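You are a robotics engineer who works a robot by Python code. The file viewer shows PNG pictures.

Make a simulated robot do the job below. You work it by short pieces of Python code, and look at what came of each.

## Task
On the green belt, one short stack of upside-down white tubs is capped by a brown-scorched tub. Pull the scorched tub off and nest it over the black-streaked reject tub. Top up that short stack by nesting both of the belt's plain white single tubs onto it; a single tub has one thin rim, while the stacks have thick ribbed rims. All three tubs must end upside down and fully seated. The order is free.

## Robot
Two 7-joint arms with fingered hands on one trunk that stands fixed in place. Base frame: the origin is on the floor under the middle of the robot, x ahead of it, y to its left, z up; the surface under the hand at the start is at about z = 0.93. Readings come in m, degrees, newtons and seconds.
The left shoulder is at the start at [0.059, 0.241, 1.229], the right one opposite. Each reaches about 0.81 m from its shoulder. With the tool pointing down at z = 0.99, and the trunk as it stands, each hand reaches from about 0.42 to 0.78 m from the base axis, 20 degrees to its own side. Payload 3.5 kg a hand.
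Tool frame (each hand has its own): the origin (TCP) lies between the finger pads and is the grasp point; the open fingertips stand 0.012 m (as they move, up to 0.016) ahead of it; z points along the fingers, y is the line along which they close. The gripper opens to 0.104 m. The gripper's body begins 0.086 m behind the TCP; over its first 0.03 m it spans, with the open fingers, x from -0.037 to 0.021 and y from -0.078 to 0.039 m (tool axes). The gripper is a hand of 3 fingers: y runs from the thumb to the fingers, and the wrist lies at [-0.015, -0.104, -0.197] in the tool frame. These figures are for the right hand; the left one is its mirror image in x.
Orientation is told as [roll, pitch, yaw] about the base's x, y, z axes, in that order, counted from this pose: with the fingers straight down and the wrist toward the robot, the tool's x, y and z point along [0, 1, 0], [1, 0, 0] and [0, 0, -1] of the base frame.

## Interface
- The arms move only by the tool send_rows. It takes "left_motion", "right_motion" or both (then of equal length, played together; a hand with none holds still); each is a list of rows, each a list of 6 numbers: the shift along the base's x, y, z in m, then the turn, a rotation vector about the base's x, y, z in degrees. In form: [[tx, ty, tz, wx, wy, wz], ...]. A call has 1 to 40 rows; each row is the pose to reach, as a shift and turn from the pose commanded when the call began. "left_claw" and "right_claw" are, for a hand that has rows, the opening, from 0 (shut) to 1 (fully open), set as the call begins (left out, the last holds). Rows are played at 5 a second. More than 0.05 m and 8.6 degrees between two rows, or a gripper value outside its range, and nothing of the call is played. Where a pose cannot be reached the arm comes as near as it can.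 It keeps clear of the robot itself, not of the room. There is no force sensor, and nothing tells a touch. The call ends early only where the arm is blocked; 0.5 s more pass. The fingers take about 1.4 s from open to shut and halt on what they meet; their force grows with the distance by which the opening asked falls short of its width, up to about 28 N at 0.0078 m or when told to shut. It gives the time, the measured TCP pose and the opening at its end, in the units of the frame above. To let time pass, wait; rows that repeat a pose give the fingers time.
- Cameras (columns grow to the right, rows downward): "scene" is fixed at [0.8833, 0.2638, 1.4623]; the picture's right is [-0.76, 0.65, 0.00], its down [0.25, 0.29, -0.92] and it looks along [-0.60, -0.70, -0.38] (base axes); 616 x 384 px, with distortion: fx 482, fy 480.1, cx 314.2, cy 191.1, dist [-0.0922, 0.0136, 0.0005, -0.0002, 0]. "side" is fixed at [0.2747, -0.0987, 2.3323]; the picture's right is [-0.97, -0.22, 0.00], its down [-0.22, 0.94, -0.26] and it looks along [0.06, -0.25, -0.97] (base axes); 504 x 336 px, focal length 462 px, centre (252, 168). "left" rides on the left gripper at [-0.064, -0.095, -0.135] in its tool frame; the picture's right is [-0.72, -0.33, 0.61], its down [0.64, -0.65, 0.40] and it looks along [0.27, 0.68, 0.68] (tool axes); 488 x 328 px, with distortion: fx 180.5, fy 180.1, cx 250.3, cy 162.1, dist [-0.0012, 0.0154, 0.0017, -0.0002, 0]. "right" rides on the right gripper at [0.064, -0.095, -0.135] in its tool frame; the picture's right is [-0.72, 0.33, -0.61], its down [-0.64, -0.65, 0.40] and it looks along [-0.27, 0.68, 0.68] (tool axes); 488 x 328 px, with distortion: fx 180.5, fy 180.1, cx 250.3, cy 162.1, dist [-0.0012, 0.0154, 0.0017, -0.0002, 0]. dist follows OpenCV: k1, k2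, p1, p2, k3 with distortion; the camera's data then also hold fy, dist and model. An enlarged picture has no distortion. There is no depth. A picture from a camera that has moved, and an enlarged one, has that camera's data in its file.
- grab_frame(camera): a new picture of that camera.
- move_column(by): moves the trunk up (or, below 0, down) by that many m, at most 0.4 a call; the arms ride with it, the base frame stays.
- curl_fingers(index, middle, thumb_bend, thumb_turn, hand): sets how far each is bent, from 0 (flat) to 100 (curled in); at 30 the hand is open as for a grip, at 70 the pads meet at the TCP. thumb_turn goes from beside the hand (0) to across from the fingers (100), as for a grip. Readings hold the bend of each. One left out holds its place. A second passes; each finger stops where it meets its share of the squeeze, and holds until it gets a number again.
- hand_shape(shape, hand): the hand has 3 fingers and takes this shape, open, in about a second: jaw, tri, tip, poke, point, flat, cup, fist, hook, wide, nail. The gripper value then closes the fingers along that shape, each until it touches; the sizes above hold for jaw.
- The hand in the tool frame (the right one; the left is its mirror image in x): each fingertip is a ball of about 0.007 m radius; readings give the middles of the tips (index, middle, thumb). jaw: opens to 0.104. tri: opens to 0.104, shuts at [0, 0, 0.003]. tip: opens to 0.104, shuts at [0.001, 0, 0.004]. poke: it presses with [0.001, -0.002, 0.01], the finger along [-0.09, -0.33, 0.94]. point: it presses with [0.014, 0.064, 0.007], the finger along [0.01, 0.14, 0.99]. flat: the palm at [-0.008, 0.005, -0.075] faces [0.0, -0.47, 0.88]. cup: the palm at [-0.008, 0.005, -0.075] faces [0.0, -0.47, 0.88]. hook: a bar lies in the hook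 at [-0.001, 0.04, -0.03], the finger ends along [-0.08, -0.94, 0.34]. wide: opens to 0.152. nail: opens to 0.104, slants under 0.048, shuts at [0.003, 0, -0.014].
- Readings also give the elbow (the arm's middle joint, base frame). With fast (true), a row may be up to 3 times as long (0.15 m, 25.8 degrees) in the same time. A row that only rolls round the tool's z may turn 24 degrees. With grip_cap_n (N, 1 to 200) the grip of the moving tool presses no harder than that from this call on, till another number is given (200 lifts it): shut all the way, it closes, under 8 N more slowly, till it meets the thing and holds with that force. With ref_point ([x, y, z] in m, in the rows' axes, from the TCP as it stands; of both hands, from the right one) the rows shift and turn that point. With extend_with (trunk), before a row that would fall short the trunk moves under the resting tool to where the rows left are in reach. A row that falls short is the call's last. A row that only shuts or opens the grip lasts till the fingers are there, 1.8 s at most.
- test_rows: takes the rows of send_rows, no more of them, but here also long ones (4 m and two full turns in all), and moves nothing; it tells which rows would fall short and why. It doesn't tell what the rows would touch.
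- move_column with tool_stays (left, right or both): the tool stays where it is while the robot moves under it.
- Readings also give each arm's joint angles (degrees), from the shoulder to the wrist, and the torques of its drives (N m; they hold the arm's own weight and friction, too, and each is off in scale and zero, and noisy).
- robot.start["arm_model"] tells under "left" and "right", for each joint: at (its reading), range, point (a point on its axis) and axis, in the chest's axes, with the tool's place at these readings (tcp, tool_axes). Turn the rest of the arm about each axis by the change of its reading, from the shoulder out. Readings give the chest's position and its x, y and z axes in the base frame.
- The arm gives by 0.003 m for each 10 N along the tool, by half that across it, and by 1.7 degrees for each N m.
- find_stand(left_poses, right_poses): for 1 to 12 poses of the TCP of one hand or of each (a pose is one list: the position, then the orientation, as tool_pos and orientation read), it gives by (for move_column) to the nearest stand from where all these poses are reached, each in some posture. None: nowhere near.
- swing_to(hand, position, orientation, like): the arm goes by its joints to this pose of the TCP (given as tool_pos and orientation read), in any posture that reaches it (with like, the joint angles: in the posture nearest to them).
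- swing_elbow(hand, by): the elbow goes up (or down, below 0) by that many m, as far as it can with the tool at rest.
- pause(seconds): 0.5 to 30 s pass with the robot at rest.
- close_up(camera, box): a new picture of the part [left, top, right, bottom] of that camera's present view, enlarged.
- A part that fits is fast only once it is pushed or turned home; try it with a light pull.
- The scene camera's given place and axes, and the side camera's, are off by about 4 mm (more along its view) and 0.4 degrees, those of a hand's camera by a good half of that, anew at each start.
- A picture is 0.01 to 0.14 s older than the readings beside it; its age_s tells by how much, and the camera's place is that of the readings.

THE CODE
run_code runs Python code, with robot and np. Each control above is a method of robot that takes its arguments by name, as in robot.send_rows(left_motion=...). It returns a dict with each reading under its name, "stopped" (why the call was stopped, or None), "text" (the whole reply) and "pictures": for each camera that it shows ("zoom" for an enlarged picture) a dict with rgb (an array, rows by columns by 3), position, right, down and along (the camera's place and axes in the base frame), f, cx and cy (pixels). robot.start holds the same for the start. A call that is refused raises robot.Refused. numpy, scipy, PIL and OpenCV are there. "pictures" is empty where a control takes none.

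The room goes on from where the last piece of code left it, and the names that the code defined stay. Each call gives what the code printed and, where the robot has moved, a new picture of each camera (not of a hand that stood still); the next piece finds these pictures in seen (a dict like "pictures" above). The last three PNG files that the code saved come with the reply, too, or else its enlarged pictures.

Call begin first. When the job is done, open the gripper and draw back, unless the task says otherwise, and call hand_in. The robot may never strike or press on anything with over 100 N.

Request:
begin()

```text
The code runs in /workdir/runs/start0.
clock: 0.0
left_tool_pos: [0.4046, -0.065, 1.209]
left_orientation: [0.0, 0.0, 0.1]
left_width: 0.1037
left_shape: jaw
left_bend: [30.0, 30.0, 30.0, 97.0]
left_fingertips: [[-0.0063, 0.0575, 0.0029], [0.0107, 0.0589, 0.004], [-0.0004, -0.0586, 0.0024]]
left_joint angles: [134.5, 3.3, -91.9, 99.9, -89.0, 88.0, -83.4]
left_joint torques: [11.16, 3.47, 4.69, -3.49, -0.59, 0.02, 0.07]
left_elbow: [0.2969, 0.2325, 1.4174]
right_tool_pos: [0.3928, -0.4085, 1.2061]
right_orientation: [0.0, 0.0, 0.1]
right_width: 0.1038
right_shape: jaw
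right_bend: [30.0, 30.0, 30.0, 97.0]
right_fingertips: [[0.0068, 0.058, 0.0038], [-0.0112, 0.0588, 0.0036], [0.0, -0.0588, 0.0028]]
right_joint angles: [32.0, 98.7, 6.0, 119.4, -85.1, 81.1, -149.7]
right_joint torques: [4.68, 8.3, 5.25, -1.53, -0.24, -0.47, 0.03]
right_elbow: [0.0618, -0.5381, 1.2866]
trunk travel left (down, up): [-0.325, 0.429]
chest position: [0.0387, -0.0004, 1.2308]
chest axes: [[0.9941, 0.0, -0.1082], [0.0, 1.0, 0.0], [0.1082, 0.0, 0.9941]]
at 0 s; pictures: scene, right, left, side
```

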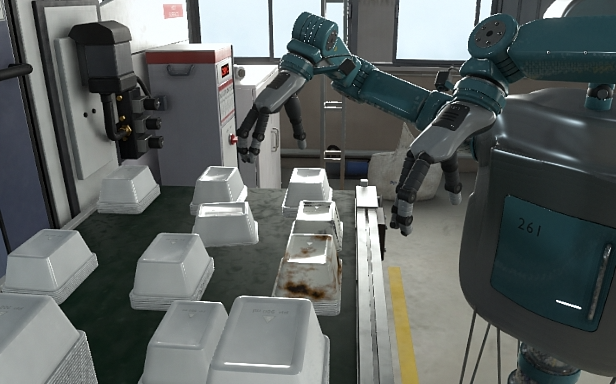

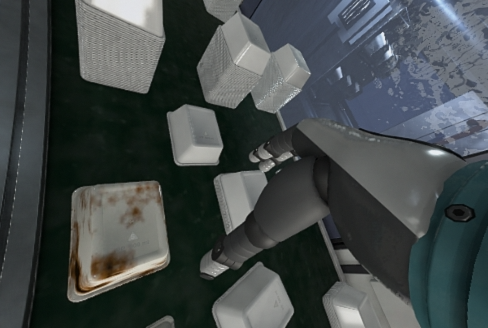

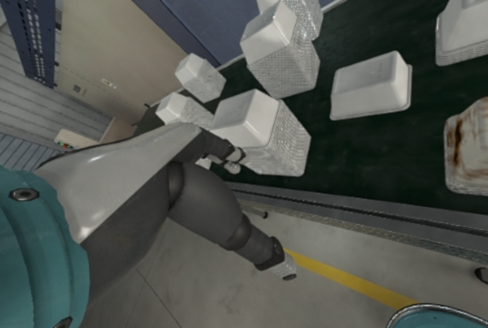

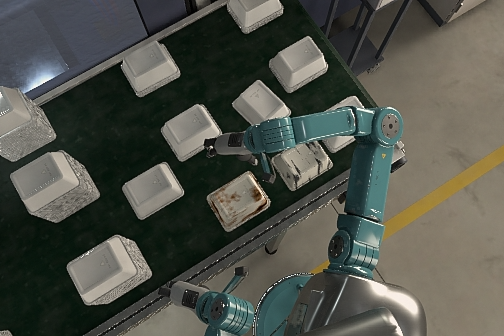

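```python
import json
print(robot.start.keys())
for k,v in robot.start['pictures'].items():
    print(k,{a:(b if a!='rgb' else b.shape) for a,b in v.items()})
print(robot.start['arm_model'])
z1=robot.close_up(camera='scene',box=[170,150,370,275])
z2=robot.close_up(camera='scene',box=[110,210,390,384])
z3=robot.close_up(camera='side',box=[110,60,380,240])
```

```text
dict_keys(['stopped', 'text', 'clock', 'left_tool_pos', 'left_orientation', 'left_width', 'left_shape', 'left_bend', 'left_fingertips', 'left_joint angles', 'left_joint torques', 'left_elbow', 'right_tool_pos', 'right_orientation', 'right_width', 'right_shape', 'right_bend', 'right_fingertips', 'right_joint angles', 'right_joint torques', 'right_elbow', 'trunk travel left (down, up)', 'chest position', 'chest axes', 'pictures', 'arm_model'])
scene {'position': array([0.8833, 0.2638, 1.4623]), 'right': array([-0.7614,  0.6482,  0.    ]), 'down': array([ 0.2494,  0.293 , -0.923 ]), 'along': array([-0.5983, -0.7028, -0.3847]), 'f': 482.0, 'cx': 314.2, 'cy': 191.1, 'fy': 480.1, 'dist': array([-0.0922,  0.0136,  0.0005, -0.0002,  0.    ]), 'model': 'radial', 'age_s': 0.102, 'rgb': (384, 616, 3)}
right {'position': array([ 0.2986, -0.3431,  1.3418]), 'right': array([ 0.3282, -0.7196,  0.6119]), 'down': array([-0.6525, -0.6411, -0.404 ]), 'along': array([ 0.683 , -0.2667, -0.68  ]), 'f': 180.5, 'cx': 250.3, 'cy': 162.1, 'fy': 180.1, 'dist': array([-0.0012,  0.0154,  0.0017, -0.0002,  0.    ]), 'model': 'radial', 'age_s': 0.04, 'rgb': (328, 488, 3)}
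left {'position': array([ 0.3109, -0.1304,  1.3433]), 'right': array([-0.3246, -0.7203, -0.6131]), 'down': array([-0.6538,  0.6392, -0.4048]), 'along': array([ 0.6835,  0.2694, -0.6784]), 'f': 180.5, 'cx': 250.3, 'cy': 162.1, 'fy': 180.1, 'dist': array([-0.0012,  0.0154,  0.0017, -0.0002,  0.    ]), 'model': 'radial', 'age_s': 0.037, 'rgb': (328, 488, 3)}
side {'position': array([ 0.2747, -0.0987,  2.3323]), 'right': array([-0.9746, -0.2242,  0.    ]), 'down': array([-0.2166,  0.9416, -0.2577]), 'along': array([ 0.0578, -0.2511, -0.9662]), 'f': 461.6, 'cx': 252.0, 'cy': 168.0, 'age_s': 0.08, 'rgb': (336, 504, 3)}
{'left': {'at': [134.54, 3.35, -91.9, 99.87, -89.02, 88.0, -83.44], 'range': [[-66.0, 170.0], [-23.0, 147.0], [-147.0, 147.0], [2.0, 144.0], [-164.0, 164.0], [-115.0, 115.0], [-172.0, 172.0]], 'point': [[0.02, 0.1735, 0.0], [0.02, 0.2405, 0.0], [0.0844, 0.2458, 0.0634], [0.2365, 0.2295, 0.2117], [0.2518, 0.1377, 0.2224], [0.2408, -0.0502, 0.2029], [0.2784, -0.0502, 0.1628]], 'axis': [[0.0, -1.0, 0.0], [-0.7014, 0.0, 0.7128], [-0.7116, -0.0584, -0.7002], [0.6996, 0.0331, -0.7138], [0.0581, 0.993, 0.103], [0.724, -0.113, 0.6805], [-0.6849, -0.0003, 0.7287]], 'slides': [False, False, False, False, False, False, False], 'tcp': [0.366, -0.0653, 0.0181], 'tool_axes': [[-0.0012, 1.0, -0.0007], [0.9941, 0.0012, 0.1084], [0.1084, -0.0005, -0.9941]]}, 'right': {'at': [31.96, 98.68, 5.98, 119.45, -85.08, 81.1, -149.7], 'range': [[-66.0, 170.0], [-23.0, 147.0], [-147.0, 147.0], [2.0, 144.0], [-164.0, 164.0], [-115.0, 115.0], [-172.0, 172.0]], 'point': [[0.02, -0.1735, 0.0], [0.02, -0.2405, 0.0], [0.0128, -0.33, 0.0116], [0.0186, -0.5382, 0.0563], [0.0925, -0.5182, 0.1101], [0.23, -0.4236, 0.1994], [0.2677, -0.4235, 0.1593]], 'axis': [[0.0, -1.0, 0.0], [-0.8484, 0.0, -0.5293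], [-0.0799, -0.9885, 0.1281], [-0.6088, 0.1501, 0.779], [0.7266, 0.4997, 0.4716], [-0.3695, 0.8629, -0.3449], [0.6847, 0.0019, -0.7288]], 'slides': [False, False, False, False, False, False, False], 'tcp': [0.3552, -0.4081, 0.0146], 'tool_axes': [[-0.0021, 1.0, 0.0006], [0.9941, 0.002, 0.1082], [0.1082, 0.0008, -0.9941]]}}
at 0 s; pictures: 002_zoom.png, 003_zoom.png, 004_zoom.png
```

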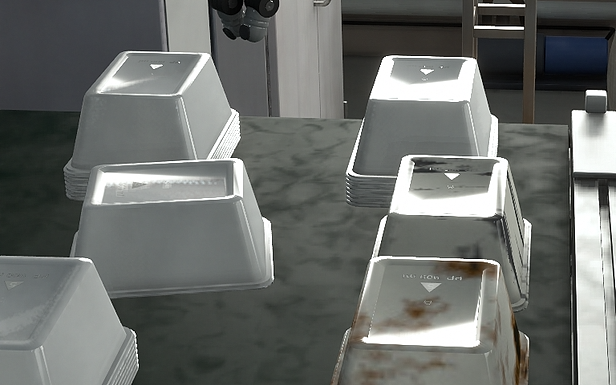

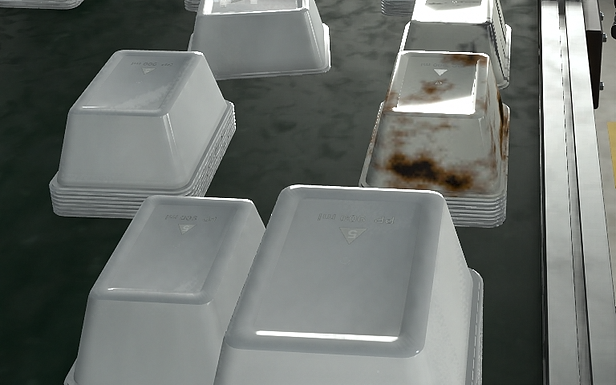

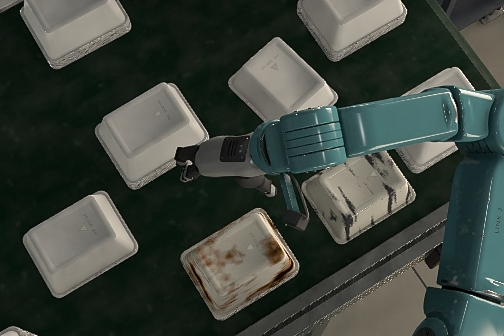

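```python
import cv2, os
from PIL import Image
def K_of(c):
    return np.array([[c['f'],0,c['cx']],[0,c.get('fy',c['f']),c['cy']],[0,0,1.]])
def R_of(c): return np.array([c['right'],c['down'],c['along']],float)
def ray(c,u,v):
    d=c.get('dist',None)
    p=cv2.undistortPoints(np.array([[[u,v]]],float),K_of(c),np.array(d,float) if d is not None else None)[0,0]
    r=R_of(c).T@np.array([p[0],p[1],1.]); return np.array(c['position'],float), r/np.linalg.norm(r)
def onz(c,u,v,z):
    o,r=ray(c,u,v); return o+r*(z-o[2])/r[2]
def proj(c,P):
    P=np.atleast_2d(np.array(P,float)); q=(P-c['position'])@R_of(c).T
    d=c.get('dist',None)
    uv,_=cv2.projectPoints(q,np.zeros(3),np.zeros(3),K_of(c),np.array(d,float) if d is not None else None)
    return uv[:,0,:]
def tri(*obs):
    A=np.zeros((3,3));b=np.zeros(3);rs=[]
    for c,u,v in obs:
        o,r=ray(c,u,v);M=np.eye(3)-np.outer(r,r);A+=M;b+=M@o;rs.append((o,M))
    p=np.linalg.solve(A,b); return p,[round(float(np.linalg.norm(M@(p-o))),4) for o,M in rs]
print(z1.keys(), z1['pictures'].keys())
print({a:(b if a!='rgb' else b.shape) for a,b in z1['pictures']['zoom'].items()})
def zoom(cam,box):
    return robot.close_up(camera=cam,box=box)['pictures']['zoom']
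sA=zoom('side',[190,160,295,240])
cA=zoom('scene',[255,222,375,322])
rA=zoom('right',[40,170,200,310])
np.set_printoptions(precision=4,suppress=True)
print(os.listdir('.'))
```

```text
dict_keys(['stopped', 'text', '3.04 times; it has an f, cx and cy of its own', 'pictures']) dict_keys(['zoom'])
{'position': array([0.8833, 0.2638, 1.4623]), 'right': array([-0.7614,  0.6482,  0.    ]), 'down': array([ 0.2494,  0.293 , -0.923 ]), 'along': array([-0.5983, -0.7028, -0.3847]), 'f': 1463.2, 'cx': 444.2, 'cy': 126.4, 'age_s': 0.102, 'rgb': (385, 616, 3)}
['now.json', '.link', '.new', '.mark', '.shown', 'printed.txt', 'pics']
at 0 s; pictures: 005_zoom.png, 006_zoom.png, 007_zoom.png
```

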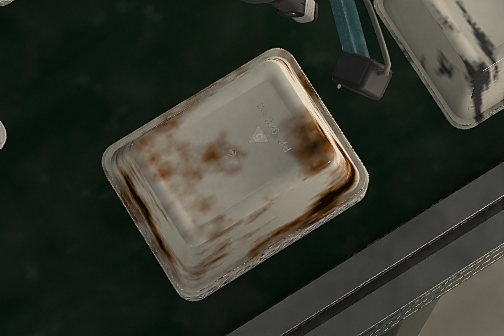

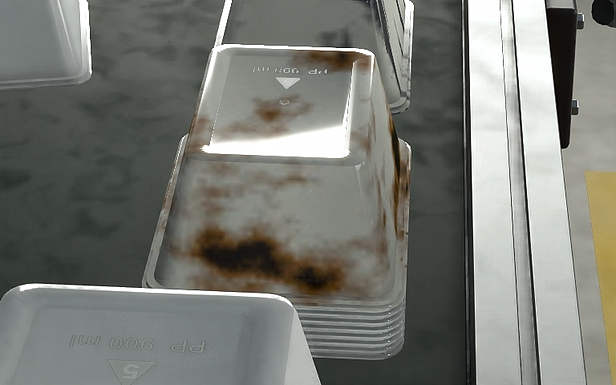

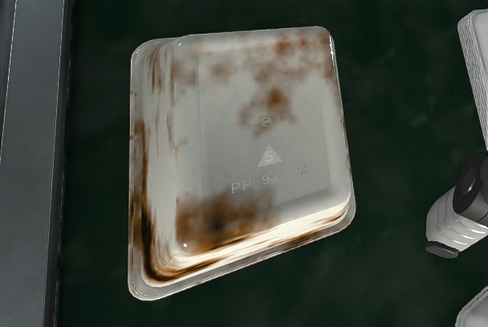

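```python
print(tri((sA,235,154),(cA,284,102),(rA,265.5,122)))
print(tri((sA,235,154),(cA,284,102)))
print(tri((cA,284,102),(rA,265.5,122)))
print(tri((sA,258,134),(cA,287,85),(rA,269,157)))
sB=zoom('side',[105,150,210,230])
sC=zoom('side',[215,65,320,145])
sR=zoom('side',[255,125,360,205])
```

```text
(array([ 0.3717, -0.348 ,  1.0108]), [0.0016, 0.0034, 0.005])
(array([ 0.3735, -0.3496,  1.0111]), [0.0009, 0.0009])
(array([ 0.371 , -0.3475,  1.0106]), [0.0042, 0.0042])
(array([ 0.3577, -0.3643,  1.0088]), [0.0038, 0.0022, 0.006])
at 0 s; pictures: 008_zoom.png, 009_zoom.png, 010_zoom.png
```

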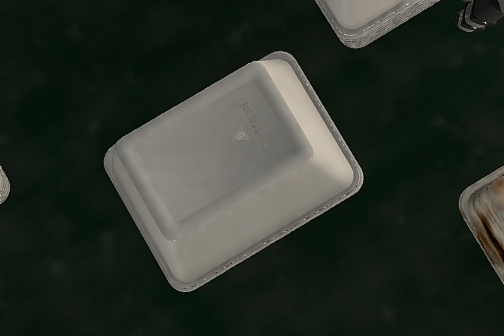

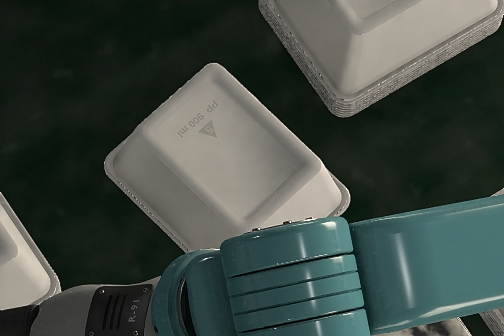

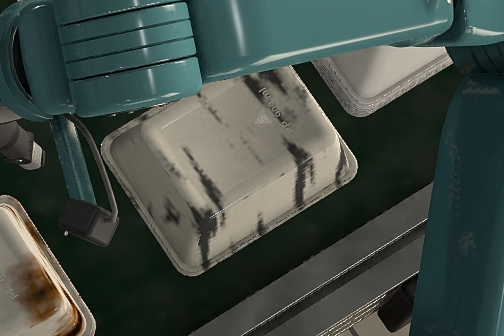

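```python
def rect(c,cx,cy,z,half=0.12,n=600,yaw=0):
    # image up = +x (rotated by yaw), left = +y
    s=np.linspace(half,-half,n)
    X,Y=np.meshgrid(s,s,indexing='ij')
    ca,sa=np.cos(np.radians(yaw)),np.sin(np.radians(yaw))
    P=np.stack([cx+ca*X-sa*Y,cy+sa*X+ca*Y,np.full_like(X,z)],-1).reshape(-1,3)
    q=(P-c['position'])@R_of(c).T
    x=q[:,0]/q[:,2];y=q[:,1]/q[:,2]
    d=c.get('dist',None)
    if d is not None:
        r2=x*x+y*y;k=1+d[0]*r2+d[1]*r2*r2
        x,y=x*k+2*d[2]*x*y+d[3]*(r2+2*x*x), y*k+d[2]*(r2+2*y*y)+2*d[3]*x*y
    u=(x*c['f']+c['cx']);v=(y*c.get('fy',c['f'])+c['cy'])
    u[q[:,2]<=0.01]=-1
    return cv2.remap(np.ascontiguousarray(c['rgb']),u.reshape(n,n).astype('f4'),v.reshape(n,n).astype('f4'),cv2.INTER_CUBIC)
def save(name,im): Image.fromarray(im).save(name)
for nm,c,z,pts in [('scorch rim side',sA,0.96,[(277,42),(374,180),(190,308),(97,155)]),
               ('single B rim',sB,0.93,[(283,47),(368,184),(180,298),(99,157)]),
               ('single B top',sB,0.99,[(258,59),(316,158),(170,245),(112,145)]),
               ('scorch top scene',cA,1.011,[(213,44),(375,49),(366,166),(187,159)]),
               ]:
    Q=np.array([onz(c,u,v,z) for u,v in pts]);print(nm,Q.mean(0),[round(np.linalg.norm(Q[i]-Q[(i+1)%4]),4) for i in range(4)],[round(np.degrees(np.arctan2(*(Q[(i+1)%4]-Q[i])[1::-1])),1) for i in range(4)])
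save('a.png',np.hstack([rect(c,0.372,-0.349,1.011,0.12,500,yaw=48) for c in (sA,cA,rA)]))
save('b.png',rect(robot.start['pictures']['side'],0.45,-0.35,0.93,0.5,1000))
```

```text
scorch rim side [ 0.3741 -0.3472  0.96  ] [np.float64(0.124), np.float64(0.1598), np.float64(0.1295), np.float64(0.1545)] [np.float64(137.2), np.float64(48.0), np.float64(-45.1), np.float64(-134.0)]
single B rim [ 0.642  -0.3235  0.93  ] [np.float64(0.125), np.float64(0.1579), np.float64(0.1241), np.float64(0.1569)] [np.float64(135.8), np.float64(45.3), np.float64(-44.7), np.float64(-134.4)]
single B top [ 0.643  -0.3244  0.99  ] [np.float64(0.0855), np.float64(0.1174), np.float64(0.0851), np.float64(0.1187)] [np.float64(134.6), np.float64(45.0), np.float64(-44.5), np.float64(-134.8)]
scorch top scene [ 0.3726 -0.3509  1.011 ] [np.float64(0.0857), np.float64(0.1169), np.float64(0.0842), np.float64(0.1162)] [np.float64(135.8), np.float64(45.5), np.float64(-44.7), np.float64(-133.8)]
at 0 s; pictures: a.png, b.png
```

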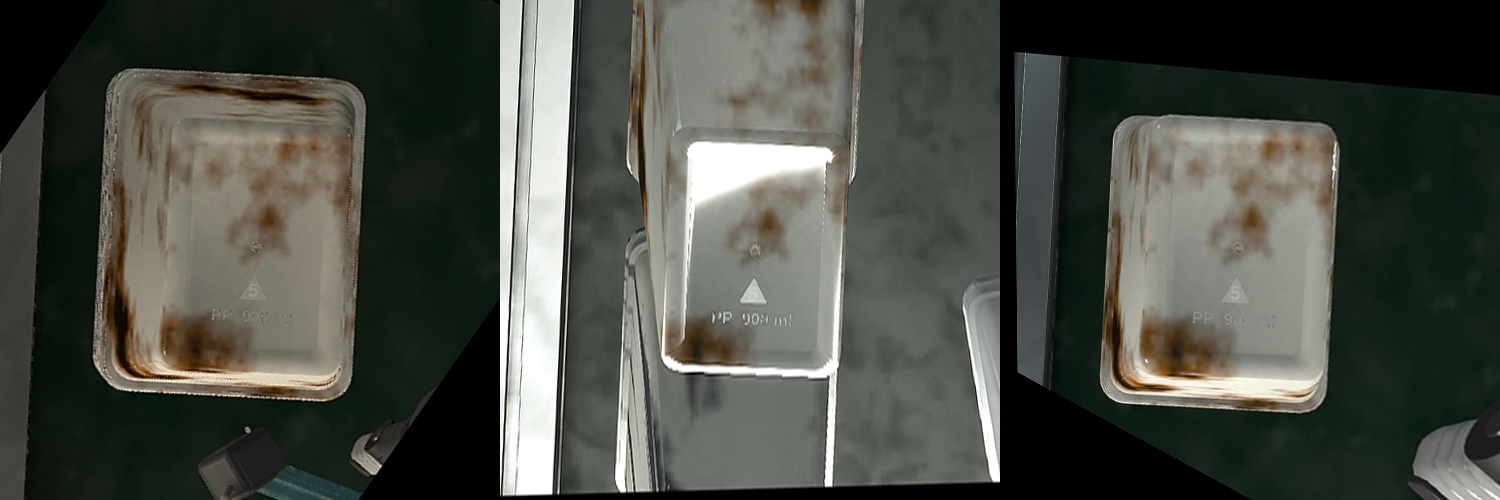

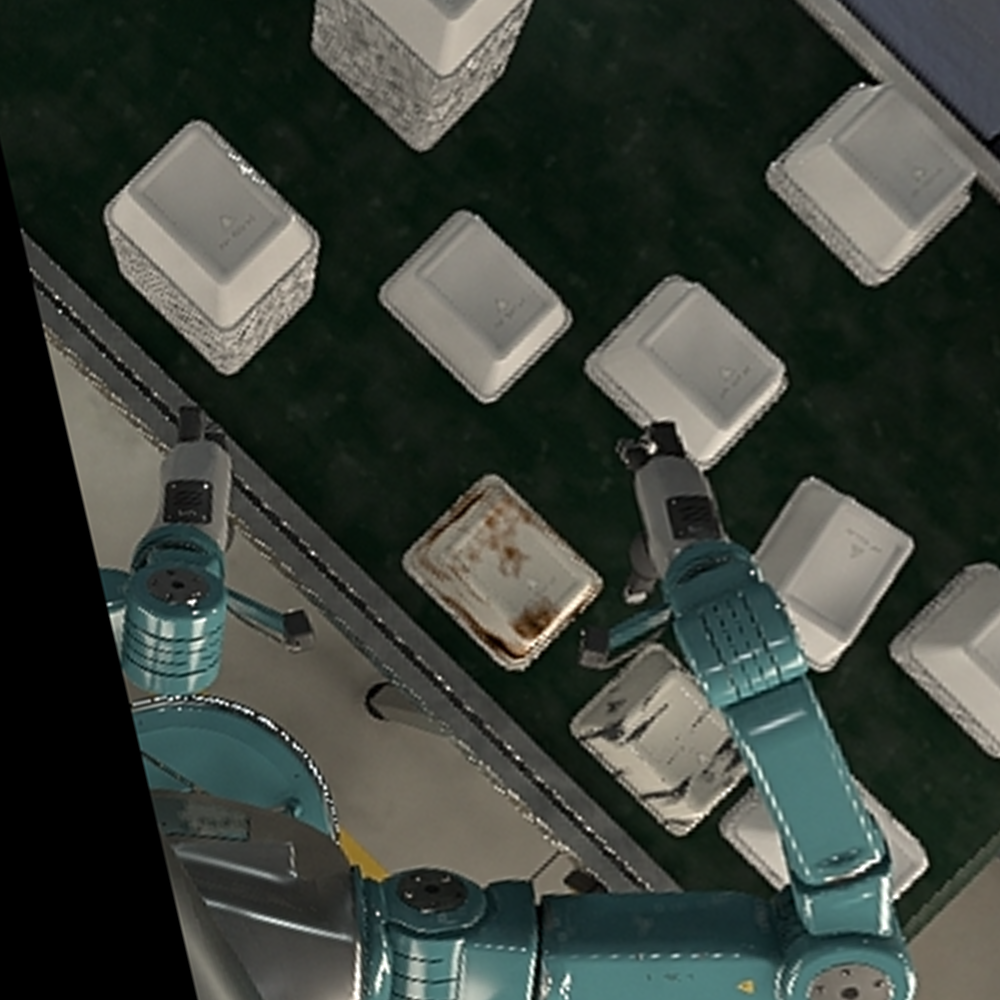

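```python
def quad(c,z,pts,nm=''):
    Q=np.array([onz(c,u,v,z) for u,v in pts]);print(nm,Q.mean(0),[round(float(np.linalg.norm(Q[i]-Q[(i+1)%4])),4) for i in range(4)],[round(float(np.degrees(np.arctan2(*(Q[(i+1)%4]-Q[i])[1::-1]))),1) for i in range(4)]);return Q
quad(sC,0.985,[(214,58),(327,164),(249,233),(137,128)],'C top')
quad(sR,0.985,[(277,40),(343,145),(198,224),(135,122)],'R top')
S=[0.372,-0.349];B=[0.643,-0.324];C=[0.385,-0.66];Rj=[0.215,-0.51]
for nm,p in [('S',S+[0.995,0,0,-44.5]),('B',B+[0.97,0,0,-45]),('C60',C+[0.97,0,0,60]),('C-120',C+[0.97,0,0,-120]),('R',Rj+[0.975,0,0,-48])]:
    try:
        r=robot.find_stand(right_poses=[p,p[:2]+[p[2]+0.1]+p[3:]]);print(nm,r['text'])
    except Exception as e: print(nm,e)
```

```text
C top [ 0.3727 -0.6734  0.985 ] [0.1206, 0.0803, 0.1183, 0.0816] [147.2, 56.0, -32.2, -122.4]
R top [ 0.2085 -0.5199  0.985 ] [0.0919, 0.1214, 0.0878, 0.1224] [132.3, 41.9, -47.1, -136.2]
S by: 0.0
B by: -0.1
C60 by: None
C-120 by: -0.1
R by: -0.2
at 0 s; pictures: scene, side
```

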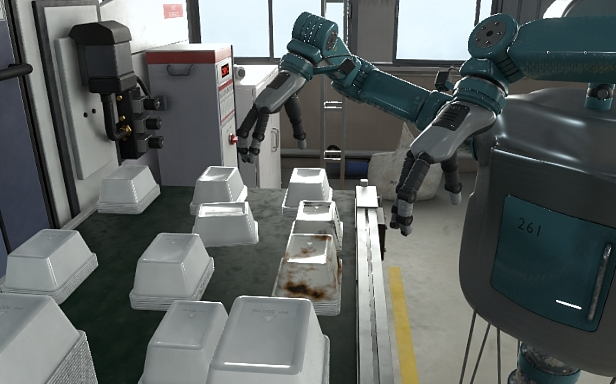

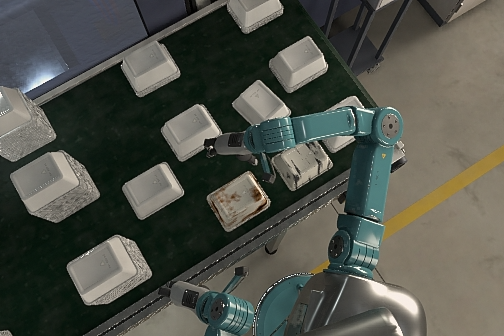

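```python
from scipy.spatial.transform import Rotation as Rot
from scipy.optimize import least_squares
AM=robot.start['arm_model']
R0=np.array([[0,1,0],[1,0,0],[0,0,-1.]]).T
def Rtool(o): return Rot.from_euler('xyz',o,degrees=True).as_matrix()@R0
def ori_of(R): return Rot.from_matrix(R@R0.T).as_euler('xyz',degrees=True)
state=dict(robot.start)
def fk(hand,q,st=None,full=False):
    st=st or state
    m=AM[hand];R=np.eye(3);t=np.zeros(3);pts=[]
    for i in range(7):
        a=np.array(m['axis'][i]);p=np.array(m['point'][i]);pts.append(R@p+t)
        Ri=Rot.from_rotvec(a/np.linalg.norm(a)*np.radians(q[i]-m['at'][i])).as_matrix()
        t=t+R@(p-Ri@p);R=R@Ri
    Cx=np.array(st['chest axes']).T;c=np.array(st['chest position'])
    P=Cx@(R@np.array(m['tcp'])+t)+c;RR=Cx@R@np.array(m['tool_axes']).T
    if full: return P,RR,[Cx@p+c for p in pts]
    return P,RR
def ik(hand,P,o,q0,st=None):
    Rt=Rtool(o);rg=np.array(AM[hand]['range'])
    def f(q):
        p,R=fk(hand,q,st);return np.r_[(p-P)*100,Rot.from_matrix(R@Rt.T).as_rotvec()*20,(q-q0)*0.0005]
    s=least_squares(f,np.clip(q0,rg[:,0]+3.1,rg[:,1]-3.1),bounds=(rg[:,0]+3,rg[:,1]-3))
    return s.x,np.linalg.norm(s.fun[:6])
print(fk('right',AM['right']['at'],full=True))
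for nm,p in [('S',S+[0.995,0,0,-44.5]),('B',B+[0.97,0,0,-45]),('C60',C+[0.97,0,0,58]),('C-120',C+[0.97,0,0,-122]),('C-32',C+[0.97,0,0,-32]),('R',Rj+[0.975,0,0,-47])]:
    q,e=ik('right',np.array(p[:3]),p[3:],np.array(AM['right']['at']));print(nm,q.round(0),round(e,2))
    cur=np.array(state['right_tool_pos'])
    r=robot.test_rows(right_motion=[list(np.array(p[:3])-cur+[0,0,0.15])+[0,0,p[5]],list(np.array(p[:3])-cur)+[0,0,p[5]]])
    print('   ',r['text'])
```

```text
(array([ 0.3934, -0.4085,  1.2069]), array([[-0.002 ,  0.9999, -0.    ],
       [ 1.    ,  0.002 ,  0.0008],
       [ 0.0008,  0.    , -0.9999]]), [array([ 0.0586, -0.1739,  1.2286]), array([ 0.0586, -0.2409,  1.2286]), array([ 0.0527, -0.3304,  1.2409]), array([ 0.0633, -0.5386,  1.2848]), array([ 0.1426, -0.5186,  1.3302]), array([ 0.2889, -0.424 ,  1.4041]), array([ 0.3221, -0.4239,  1.3602])])
S [  38.   68.  -35.  141. -139.  112.  -85.] 0.95
    every row is in reach
right fingertips at the last pose, as now bent (base frame): [[0.418, -0.385, 0.993], [0.407, -0.398, 0.992], [0.331, -0.307, 0.994]]
B [  66.   29.  -46.   72. -160.   92. -113.] 0.0
    right hand would fall short: row 2 (row 2: joint 1, 2 at its end (1 is at the shoulder); short by 0.051 m and 0.0 degrees; another posture of the arm reaches the last pose; with extend_with the robot looks for a place from which the rows are in reach)
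right fingertips at the last pose, as now bent (base frame): [[0.689, -0.36, 0.968], [0.678, -0.373, 0.967], [0.602, -0.282, 0.969]]
C60 [ -63.  117.   -5.   32. -161.  -84. -123.] 1.24
    right hand would fall short: row 1, 2 (row 1: joint 7 at its end (1 is at the shoulder); short by 0.214 m and 46.0 degrees; the last pose is in reach with the trunk moved by -0.05 m; with extend_with the robot looks for a place from which the rows are in reach)
right fingertips at the last pose, as now bent (base frame): [[0.411, -0.607, 0.968], [0.426, -0.615, 0.967], [0.355, -0.71, 0.969]]
C-120 [  42.   68.  -26.   76. -145.  112.  -71.] 0.0
    every row is in reach
right fingertips at the last pose, as now bent (base frame): [[0.36, -0.712, 0.968], [0.345, -0.704, 0.967], [0.417, -0.61, 0.969]]
C-32 [  24.  107.  -49.   92.  -98.   27. -141.] 0.0
    every row is in reach
right fingertips at the last pose, as now bent (base frame): [[0.438, -0.685, 0.968], [0.43, -0.7, 0.967], [0.336, -0.628, 0.969]]
R [  34.  134.  -78.  141. -155.   31.  -67.] 1.87
    right hand would fall short: row 2 (row 2: joint 4 at its end (1 is at the shoulder); short by 0.147 m and 0.0 degrees; the last pose is in reach with the trunk moved by 0.05 m; with extend_with the robot looks for a place from which the rows are in reach)
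right fingertips at the last pose, as now bent (base frame): [[0.26, -0.548, 0.973], [0.248, -0.56, 0.972], [0.175, -0.467, 0.974]]
at 0 s; pictures: scene, side
```

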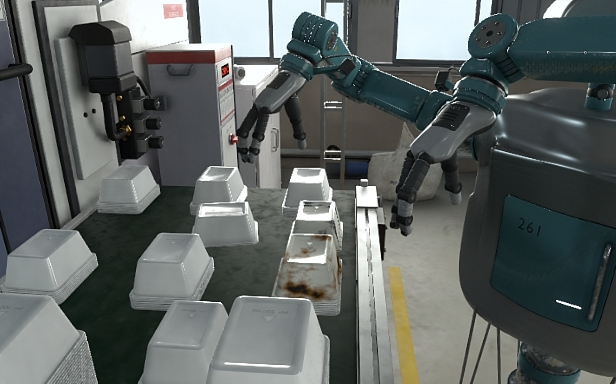

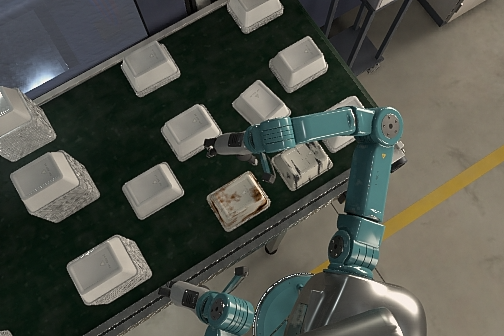

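```python
def fast_setup(hand):
    m=AM[hand];A=np.array(m['axis']);A/=np.linalg.norm(A,axis=1)[:,None]
    Ks=[np.array([[0,-a[2],a[1]],[a[2],0,-a[0]],[-a[1],a[0],0]]) for a in A]
    return A,np.array(m['point']),Ks,np.array(m['at']),np.array(m['tcp']),np.array(m['tool_axes']).T,np.array(m['range'])
FS={h:fast_setup(h) for h in ('left','right')}
def fkj(hand,q,st):
    A,Pp,Ks,at,tcp,ta,rg=FS[hand];R=np.eye(3);t=np.zeros(3);pts=[];ax=[]
    for i in range(7):
        pts.append(R@Pp[i]+t);ax.append(R@A[i]);th=np.radians(q[i]-at[i])
        Ri=np.eye(3)+np.sin(th)*Ks[i]+(1-np.cos(th))*Ks[i]@Ks[i]
        t=t+R@(Pp[i]-Ri@Pp[i]);R=R@Ri
    Cx=np.array(st['chest axes']).T;c=np.array(st['chest position'])
    P=Cx@(R@tcp+t)+c;RR=Cx@R@ta;pts=np.array(pts)@Cx.T+c;ax=np.array(ax)@Cx.T
    J=np.vstack([np.cross(ax,P-pts).T,ax.T])
    return P,RR,J,pts
def ik2(hand,P,o,q0,st,it=80,mg=2):
    rg=FS[hand][6];q=np.array(q0,float);Rt=Rtool(o);W=np.array([1,1,1,.3,.3,.3])
    for k in range(it):
        p,R,J,pts=fkj(hand,q,st);e=np.r_[P-p,Rot.from_matrix(Rt@R.T).as_rotvec()]*W
        if np.linalg.norm(e)<2e-4:break
        Jw=J*W[:,None]
        for _ in range(3):
            dq=np.degrees(Jw.T@np.linalg.solve(Jw@Jw.T+1e-4*np.eye(6),e))
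            bad=((q<=rg[:,0]+mg+1e-6)&(dq<0))|((q>=rg[:,1]-mg-1e-6)&(dq>0))
            if not bad.any():break
            Jw=Jw*(~bad)
        dq*=min(1,20/np.abs(dq).max());q=np.clip(q+dq,rg[:,0]+mg,rg[:,1]-mg)
    return q,np.linalg.norm(e),pts
def sols(hand,P,o,st,n=25):
    rg=FS[hand][6];out=[];rs=np.random.RandomState(0)
    for k in range(n):
        q,e,pts=ik2(hand,np.array(P),o,rs.uniform(rg[:,0],rg[:,1]),st,it=40)
        if e<1e-3: out.append((float(np.minimum(q-rg[:,0],rg[:,1]-q).min()),q,pts[3]))
    return sorted(out,key=lambda a:-a[0])
import time
t0=time.time()
for dz in (0,0.1,0.2):
    st=dict(state);st['chest position']=np.array(state['chest position'])+[0,0,dz]
    for nm,p in [('S',S+[0.995,0,0,-44.5]),('Sup',S+[1.09,0,0,-44.5]),('B',B+[0.97,0,0,-45]),('C-122',C+[0.97,0,0,-122]),('R',Rj+[0.975,0,0,-47]),('Rup',Rj+[1.07,0,0,-47])]:
        s=sols('right',p[:3],p[3:],st,n=14)
        print(dz,nm,len(s),[(round(a),b.round(0).astype(int).tolist(),c.round(2).tolist()) for a,b,c in s[:2]])
print(time.time()-t0)
```

```text
0 S 0 []
0 Sup 0 []
0 B 8 [(21, [63, 25, -37, 72, 13, -94, 62], [0.3, -0.35, 1.09]), (9, [59, -14, 27, 72, -47, -81, 21], [0.31, -0.18, 1.07])]
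0 C-122 13 [(32, [68, 9, 66, 76, -82, -82, 47], [0.32, -0.31, 1.1]), (30, [73, 7, 72, 76, -88, -77, 47], [0.33, -0.3, 1.12])]
0 R 0 []
0 Rup 0 []
0.1 S 8 [(8, [37, 71, -59, 136, 24, -96, 106], [0.13, -0.52, 1.23]), (3, [8, -20, 22, 136, -28, -91, 5], [0.09, -0.15, 1.04])]
0.1 Sup 0 []
0.1 B 10 [(36, [61, 27, -53, 63, 19, -79, 73], [0.3, -0.36, 1.18]), (35, [57, 24, -44, 63, 12, -80, 69], [0.29, -0.35, 1.17])]
0.1 C-122 10 [(33, [58, 10, 68, 67, -75, -76, 58], [0.3, -0.32, 1.16]), (32, [86, 9, 110, 67, 57, 46, -117], [0.35, -0.31, 1.27])]
0.1 R 11 [(7, [-53, 31, 44, 137, -156, 66, -129], [-0.15, -0.41, 1.18]), (7, [66, -7, 114, 137, -13, -93, -85], [0.31, -0.23, 1.17])]
0.1 Rup 0 []
0.2 S 8 [(22, [28, 63, -64, 122, 11, -85, 109], [0.13, -0.5, 1.29]), (10, [-4, -13, 19, 122, -23, -73, 21], [0.03, -0.18, 1.13])]
0.2 Sup 8 [(8, [37, 71, -59, 136, 23, -95, 106], [0.13, -0.52, 1.33]), (3, [7, -20, 22, 136, -28, -90, 6], [0.09, -0.15, 1.14])]
0.2 B 10 [(38, [58, 18, -55, 40, 14, -61, 76], [0.3, -0.31, 1.26]), (38, [55, 16, -45, 40, 6, -61, 72], [0.29, -0.3, 1.25])]
0.2 C-122 9 [(39, [49, 16, 65, 47, -69, -69, 76], [0.26, -0.35, 1.23]), (37, [53, 14, 74, 47, 102, 65, -106], [0.27, -0.34, 1.24])]
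0.2 R 5 [(23, [13, 94, -81, 121, -12, -54, 144], [0.06, -0.54, 1.42]), (20, [-21, -3, 49, 121, 16, -63, 4], [-0.06, -0.25, 1.15])]
0.2 Rup 12 [(8, [65, -7, 114, 136, -12, -92, -85], [0.31, -0.23, 1.26]), (8, [0, -9, 68, 136, 14, -91, -16], [0.04, -0.22, 1.13])]
3.58941912651062
at 0 s; pictures: none, as the robot has not moved
```

```python
def upd(r,show=True):
    global state
    state=dict(state);state.update({k:v for k,v in r.items() if k!='pictures'})
    if show:
        print('stopped:',r.get('stopped'))
        for k in ('right_tool_pos','right_orientation','right_width','right_joint angles','right_elbow','chest position'):
            if k in r: print('  ',k,r[k])
    return r
r=upd(robot.move_column(by=0.2));print(r['text'])
```

```text
stopped: None
   right_tool_pos [0.3928, -0.4076, 1.4074]
   right_orientation [0.1, 0.1, 0.1]
   right_width 0.1038
   right_joint angles [10.7, 109.5, 11.4, 114.0, -80.2, 67.7, -151.5]
   right_elbow [0.0366, -0.5229, 1.5407]
   chest position [0.0072, -0.0, 1.4308]
clock: 3.0
left_tool_pos: [0.4041, -0.0649, 1.4075]
left_orientation: [0.0, 0.0, 0.1]
left_width: 0.1037
left_shape: jaw
left_bend: [30.0, 30.0, 30.0, 97.0]
left_fingertips: [[-0.0063, 0.0575, 0.0029], [0.0107, 0.0589, 0.004], [-0.0004, -0.0586, 0.0024]]
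left_joint angles: [122.3, 3.2, -88.7, 94.4, -95.5, 91.4, -88.8]
left_joint torques: [12.7, 3.43, 5.15, -3.11, -0.53, 0.0, 0.06]
left_elbow: [0.2844, 0.2266, 1.5876]
right_tool_pos: [0.3928, -0.4076, 1.4074]
right_orientation: [0.1, 0.1, 0.1]
right_width: 0.1038
right_shape: jaw
right_bend: [30.0, 30.0, 30.0, 97.0]
right_fingertips: [[0.0068, 0.058, 0.0038], [-0.0112, 0.0588, 0.0036], [0.0, -0.0588, 0.0028]]
right_joint angles: [10.7, 109.5, 11.4, 114.0, -80.2, 67.7, -151.5]
right_joint torques: [5.56, 9.31, 5.88, -2.22, -0.14, -0.42, -0.02]
right_elbow: [0.0366, -0.5229, 1.5407]
trunk travel left (down, up): [-0.525, 0.229]
chest position: [0.0072, -0.0, 1.4308]
chest axes: [[0.9999, 0.0, -0.0169], [0.0, 1.0, 0.0], [0.0169, 0.0, 0.9999]]
at 3 s; pictures: scene, right, left, side
```

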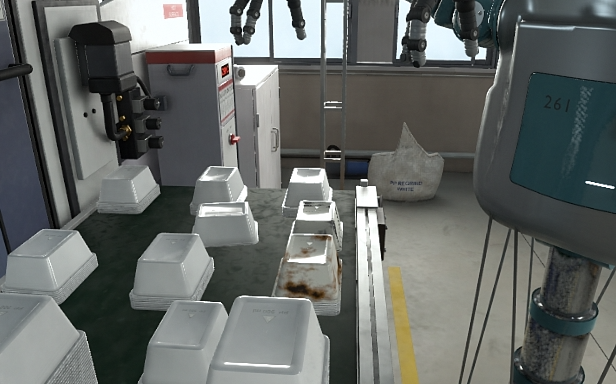

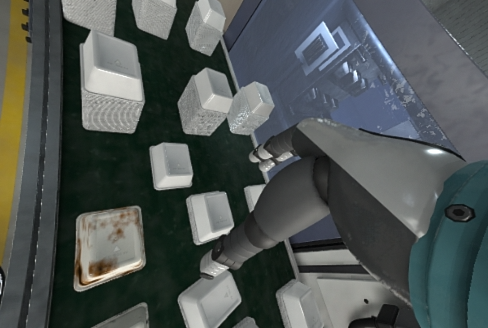

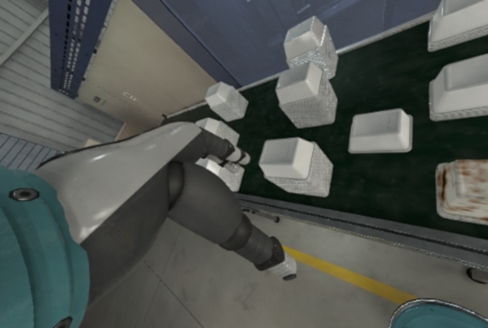

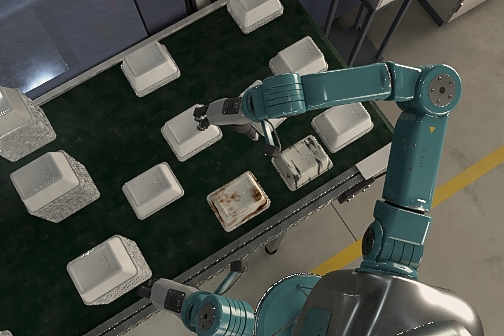

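```python
ref=dict(seen)
views=[('start',robot.start['pictures']['right']),('up',seen['right'])]
sR2=zoom('side',[255,125,360,205])
cR=zoom('scene',[270,185,366,245])
cC=zoom('scene',[180,190,276,250])
for nm,p in [('S',S+[0.995,0,0,-44.5]),('Sup',S+[1.09,0,0,-44.5]),('B',B+[0.97,0,0,-45]),('C-122',C+[0.97,0,0,-122]),('R',Rj+[0.975,0,0,-47]),('Rup',Rj+[1.07,0,0,-47])]:
    s=sols('right',p[:3],p[3:],state,n=40)
    print(nm,len(s))
    last=None
    for a,b,c in sorted(s,key=lambda t:(t[1][5]>0,t[2][2])):
        if last is not None and np.abs(b-last).max()<20: continue
        last=b
        print('   ',round(a),b.round(0).astype(int).tolist(),c.round(2).tolist())
```

```text
S 21
    18 [-5, -5, 13, 116, -22, -77, 29] [0.02, -0.22, 1.13]
    28 [26, 60, -63, 116, 13, -84, 105] [0.11, -0.49, 1.28]
    28 [49, 62, -91, 116, 18, -80, 117] [0.15, -0.49, 1.32]
    6 [88, 52, -141, 116, 26, -71, 141] [0.23, -0.47, 1.4]
    4 [-6, 0, 9, 116, 160, 79, -145] [0.02, -0.25, 1.13]
    2 [50, 62, -92, 116, -162, 80, -62] [0.15, -0.49, 1.32]
    6 [88, 52, -141, 116, -154, 71, -39] [0.23, -0.47, 1.4]
Sup 22
    14 [1, 7, 6, 130, -16, -100, 33] [0.05, -0.28, 1.13]
    4 [7, -19, 22, 130, -30, -89, 6] [0.09, -0.15, 1.15]
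    14 [34, 66, -58, 130, 25, -94, 102] [0.12, -0.51, 1.32]
    14 [56, 69, -83, 130, 29, -90, 110] [0.14, -0.51, 1.36]
    2 [-64, 129, 24, 130, 38, -70, 141] [0.22, -0.47, 1.49]
    4 [2, 0, 10, 130, 160, 98, -154] [0.06, -0.25, 1.13]
    2 [15, 58, -34, 130, -162, 99, -90] [0.09, -0.49, 1.27]
    4 [107, 59, -143, 130, -144, 77, -48] [0.2, -0.49, 1.46]
B 0
C-122 24
    25 [46, 26, 41, 27, -52, -73, 90] [0.23, -0.39, 1.26]
    25 [42, 32, 13, 27, -24, -77, 96] [0.22, -0.41, 1.26]
    25 [50, 23, 62, 27, -74, -68, 87] [0.24, -0.38, 1.27]
    25 [56, 21, 85, 27, -98, -62, 87] [0.25, -0.38, 1.28]
    25 [53, 46, -73, 27, 51, -73, 114] [0.21, -0.44, 1.3]
    9 [69, 43, -138, 27, 103, -61, 117] [0.24, -0.43, 1.32]
    11 [43, 31, 16, 27, 153, 77, -85] [0.22, -0.4, 1.26]
    25 [47, 25, 46, 27, 123, 72, -91] [0.23, -0.39, 1.26]
    4 [42, 33, 9, 27, 160, 78, -83] [0.21, -0.41, 1.26]
    25 [49, 24, 56, 27, 112, 69, -92] [0.24, -0.38, 1.26]
    2 [45, 42, -33, 27, -162, 78, -73] [0.21, -0.43, 1.28]
    25 [60, 21, 101, 27, 63, 58, -92] [0.26, -0.38, 1.29]
    14 [68, 25, 133, 27, 23, 52, -84] [0.26, -0.39, 1.31]
    24 [66, 45, -123, 27, -90, 64, -63] [0.23, -0.44, 1.32]
R 14
    10 [-5, -13, 63, 119, 10, -69, -18] [0.01, -0.2, 1.13]
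    20 [-20, -3, 49, 119, 12, -65, 3] [-0.06, -0.25, 1.14]
    6 [43, -17, 110, 119, 0, -74, -70] [0.22, -0.18, 1.2]
    17 [-49, 39, 22, 119, 8, -55, 65] [-0.13, -0.44, 1.26]
    25 [26, 92, -92, 119, -6, -53, 136] [0.03, -0.54, 1.41]
    25 [0, 92, -67, 119, -6, -53, 137] [0.04, -0.54, 1.42]
    12 [158, 87, 134, 119, -6, -53, 139] [0.04, -0.54, 1.42]
Rup 31
    10 [-3, -7, 62, 134, 9, -90, -12] [0.02, -0.23, 1.13]
    9 [15, -14, 75, 134, 2, -92, -32] [0.11, -0.2, 1.14]
    10 [-22, 6, 50, 134, 17, -84, 12] [-0.07, -0.29, 1.15]
    10 [61, -11, 111, 134, -15, -86, -81] [0.28, -0.21, 1.27]
    6 [124, 141, -141, 134, 22, -67, 58] [-0.15, -0.45, 1.29]
    10 [-56, 40, 39, 134, 22, -67, 59] [-0.15, -0.45, 1.29]
    6 [122, 139, -141, 134, 22, -66, 61] [-0.15, -0.45, 1.3]
    10 [39, 109, -94, 134, 7, -52, 122] [-0.02, -0.54, 1.49]
    10 [13, 110, -74, 134, 3, -51, 133] [0.02, -0.53, 1.51]
    3 [167, 66, 124, 134, -2, -51, 148] [0.07, -0.52, 1.53]
    2 [-53, 137, -39, 134, -16, -56, -170] [0.21, -0.46, 1.54]
    2 [143, 55, 137, 134, -10, -53, 170] [0.14, -0.5, 1.54]
    2 [-26, 10, 48, 134, -162, 82, -163] [-0.09, -0.31, 1.16]
    6 [-58, 41, 39, 134, -158, 66, -119] [-0.15, -0.45, 1.3]
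    2 [73, -6, 120, 134, 162, 82, 86] [0.31, -0.24, 1.32]
    2 [100, 122, -135, 134, -162, 58, -94] [-0.11, -0.51, 1.39]
    6 [96, 12, 134, 134, 158, 72, 57] [0.32, -0.32, 1.44]
    2 [121, 37, 141, 134, 162, 59, 19] [0.24, -0.44, 1.53]
    2 [-58, 142, -39, 134, 162, 58, 18] [0.23, -0.44, 1.53]
    2 [122, 38, 141, 134, 162, 58, 18] [0.23, -0.44, 1.53]
at 3 s; pictures: 026_zoom.png, 027_zoom.png, 028_zoom.png
```

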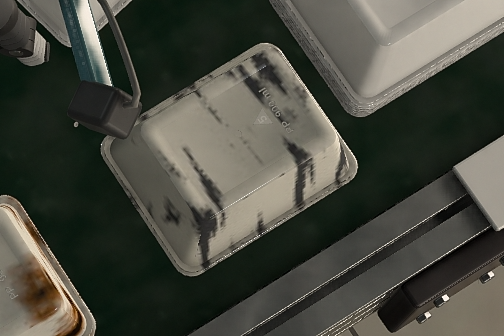

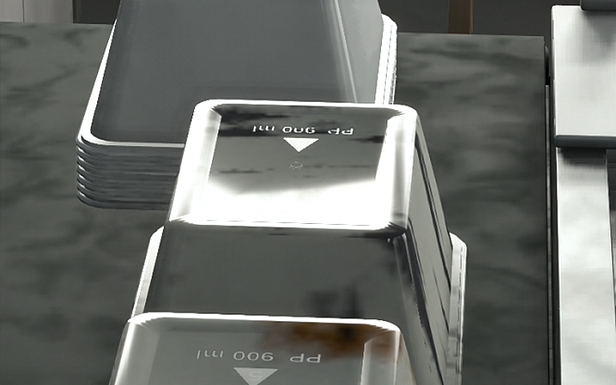

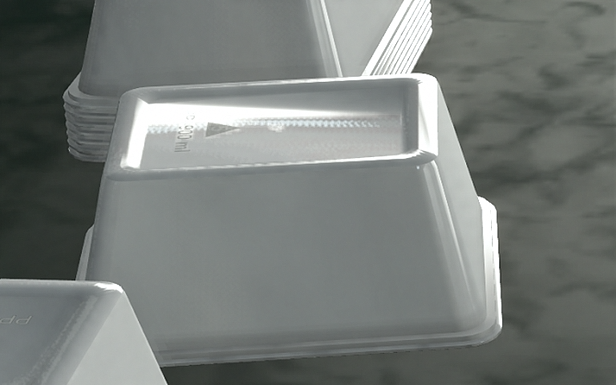

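```python
tgt=[0.45,-0.43,1.25]
q,e,pts=ik2('right',np.array(tgt),[0,0,-44.5],[45,66,-60,115,25,-94,102],state);print(q,e,pts[3])
try:
    r=upd(robot.swing_to(hand='right',position=tgt,orientation=[0,0,-44.5],like=q.tolist()))
except robot.Refused as ex: print('refused',ex)
```

```text
[ 59.9914  71.2395 -50.0795 114.8791  48.4025 -97.1486  77.4063] 2.754736447173645e-05 [ 0.1378 -0.519   1.3857]
stopped: None
   right_tool_pos [0.45, -0.4305, 1.2479]
   right_orientation [0.1, 0.3, -44.7]
   right_width 0.1038
   right_joint angles [57.1, 70.0, -46.2, 114.4, 47.5, -98.4, 76.4]
   right_elbow [0.141, -0.5171, 1.3786]
   chest position [0.0071, -0.0, 1.4306]
at 8 s; pictures: scene, right, side
```

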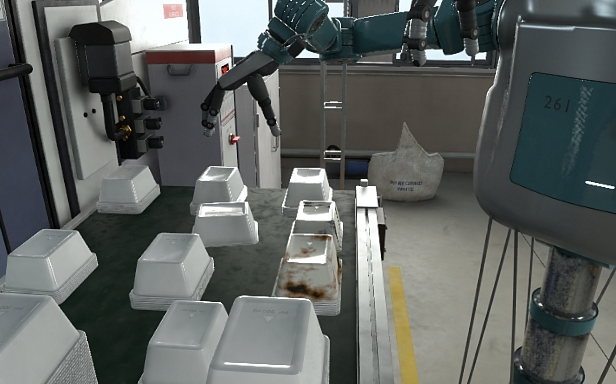

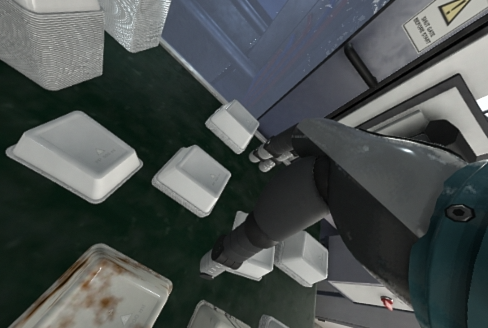

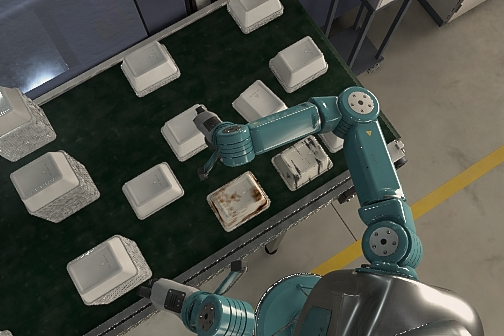

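```python
cmd={'right':[np.array(tgt,float),Rtool([0,0,-44.5])],'left':[np.array(state['left_tool_pos']),Rtool([0,0,0])]}
def mkrows(hand,P,o,step=0.025,ang=5,hold=0,ease=False):
    p0,Rr=cmd[hand];P=np.array(P,float);Rt=Rr if o is None else Rtool(o)
    w=Rot.from_matrix(Rt@Rr.T).as_rotvec(degrees=True);d=P-p0
    n=max(1,int(np.ceil(max(np.linalg.norm(d)/step,np.linalg.norm(w)/ang)-1e-6)))
    s=np.arange(1,n+1)/n
    if ease:
        n=int(np.ceil(n*1.55));s=np.arange(1,n+1)/n;s=(1-np.cos(np.pi*s))/2
    rows=[np.r_[d*k,w*k].tolist() for k in s]+[np.r_[d,w].tolist()]*hold
    return rows,P,Rt
def go(P,o=None,hand='right',step=0.025,ang=5,hold=1,claw=None,show=True,ease=False,test=True,**kw):
    rows,P,Rt=mkrows(hand,P,o,step,ang,hold,ease)
    assert len(rows)<=40,len(rows)
    if test:
        t=robot.test_rows(**{hand+'_motion':rows})['text']
        if 'every row is in reach' not in t:
            print('NOT MOVED:',t);raise RuntimeError('reach')
    a={hand+'_motion':rows};a.update(kw)
    if claw is not None:a[hand+'_claw']=claw
    r=upd(robot.send_rows(**a),False)
    cmd[hand]=[P,Rt]
    if show or r['stopped']: print(hand,'cmd',P,'at',r[hand+'_tool_pos'],r[hand+'_orientation'],'w',r[hand+'_width'],'q',r[hand+'_joint angles'],'stopped',r['stopped'])
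    if r['stopped']: print(r['text']);raise RuntimeError('stopped')
    return r
def tips(hand='right'):
    return np.array(state[hand+'_tool_pos'])+np.array(state[hand+'_fingertips'])@Rtool(state[hand+'_orientation']).T
views.append(('swing',seen['right']))
r=go([0.372,-0.349,1.16],[0,0,-44.5]);views.append(('S1.16',r['pictures']['right']))
r=go([0.372,-0.349,1.07]);views.append(('S1.07',r['pictures']['right']))
cz=zoom('scene',[240,150,400,320])
rz=zoom('right',[90,130,330,320])
print(tips(),proj(cz,tips()),proj(rz,tips()))
```

```text
right cmd [ 0.372 -0.349  1.16 ] at [0.3726, -0.348, 1.1607] [0.1, 0.2, -44.7] w 0.1038 q [43.6, 69.2, -55.0, 135.0, 35.7, -101.7, 100.0] stopped None
Traceback (most recent call last):
  File "code11", line 29, in <module>
    r=go([0.372,-0.349,1.16],[0,0,-44.5]);views.append(('S1.16',r['pictures']['right']))
                                                                ~~~~~~~~~~~~~^^^^^^^^^
KeyError: 'right'
at 10 s; pictures: scene, right, side
```

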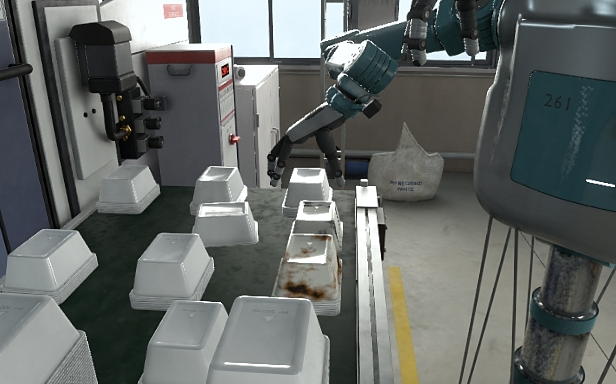

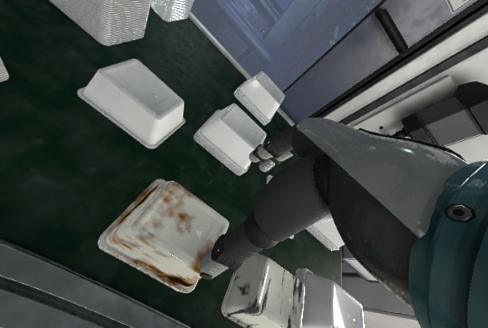

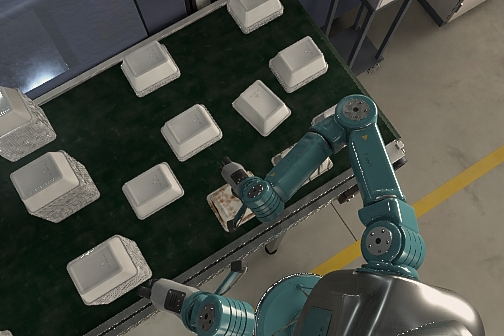

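```python
views.append(('S1.16',seen['right']))
rz16=zoom('right',[90,170,240,300])
sC2=zoom('side',[215,70,320,150])
r=go([0.372,-0.349,1.07])
cz=zoom('scene',[240,170,400,320])
rz=zoom('right',[120,120,320,300])
print(tips(),proj(cz,tips()),proj(rz,tips()))
save('a.png',np.hstack([rect(c,0.372,-0.349,1.011,0.1,500,yaw=45.5) for c in (rA,rz16,rz)]))
save('b.png',cz['rgb']);save('c.png',rz['rgb'])
```

```text
right cmd [ 0.372 -0.349  1.07 ] at [0.373, -0.3489, 1.0697] [0.1, 0.3, -44.7] w 0.1038 q [33.8, 65.3, -61.2, 126.5, 22.3, -91.6, 103.5] stopped None
[[ 0.419  -0.3848  1.0656]
 [ 0.4069 -0.3982  1.0658]
 [ 0.3312 -0.3075  1.0672]] [[200.5741 136.8729]
 [203.0099 125.7586]
 [362.1077 136.1048]] [[307.2202  65.6125]
 [326.8879  82.2192]
 [233.6922 251.9066]]
at 11 s; pictures: scene, right, side, a.png, b.png, c.png
```

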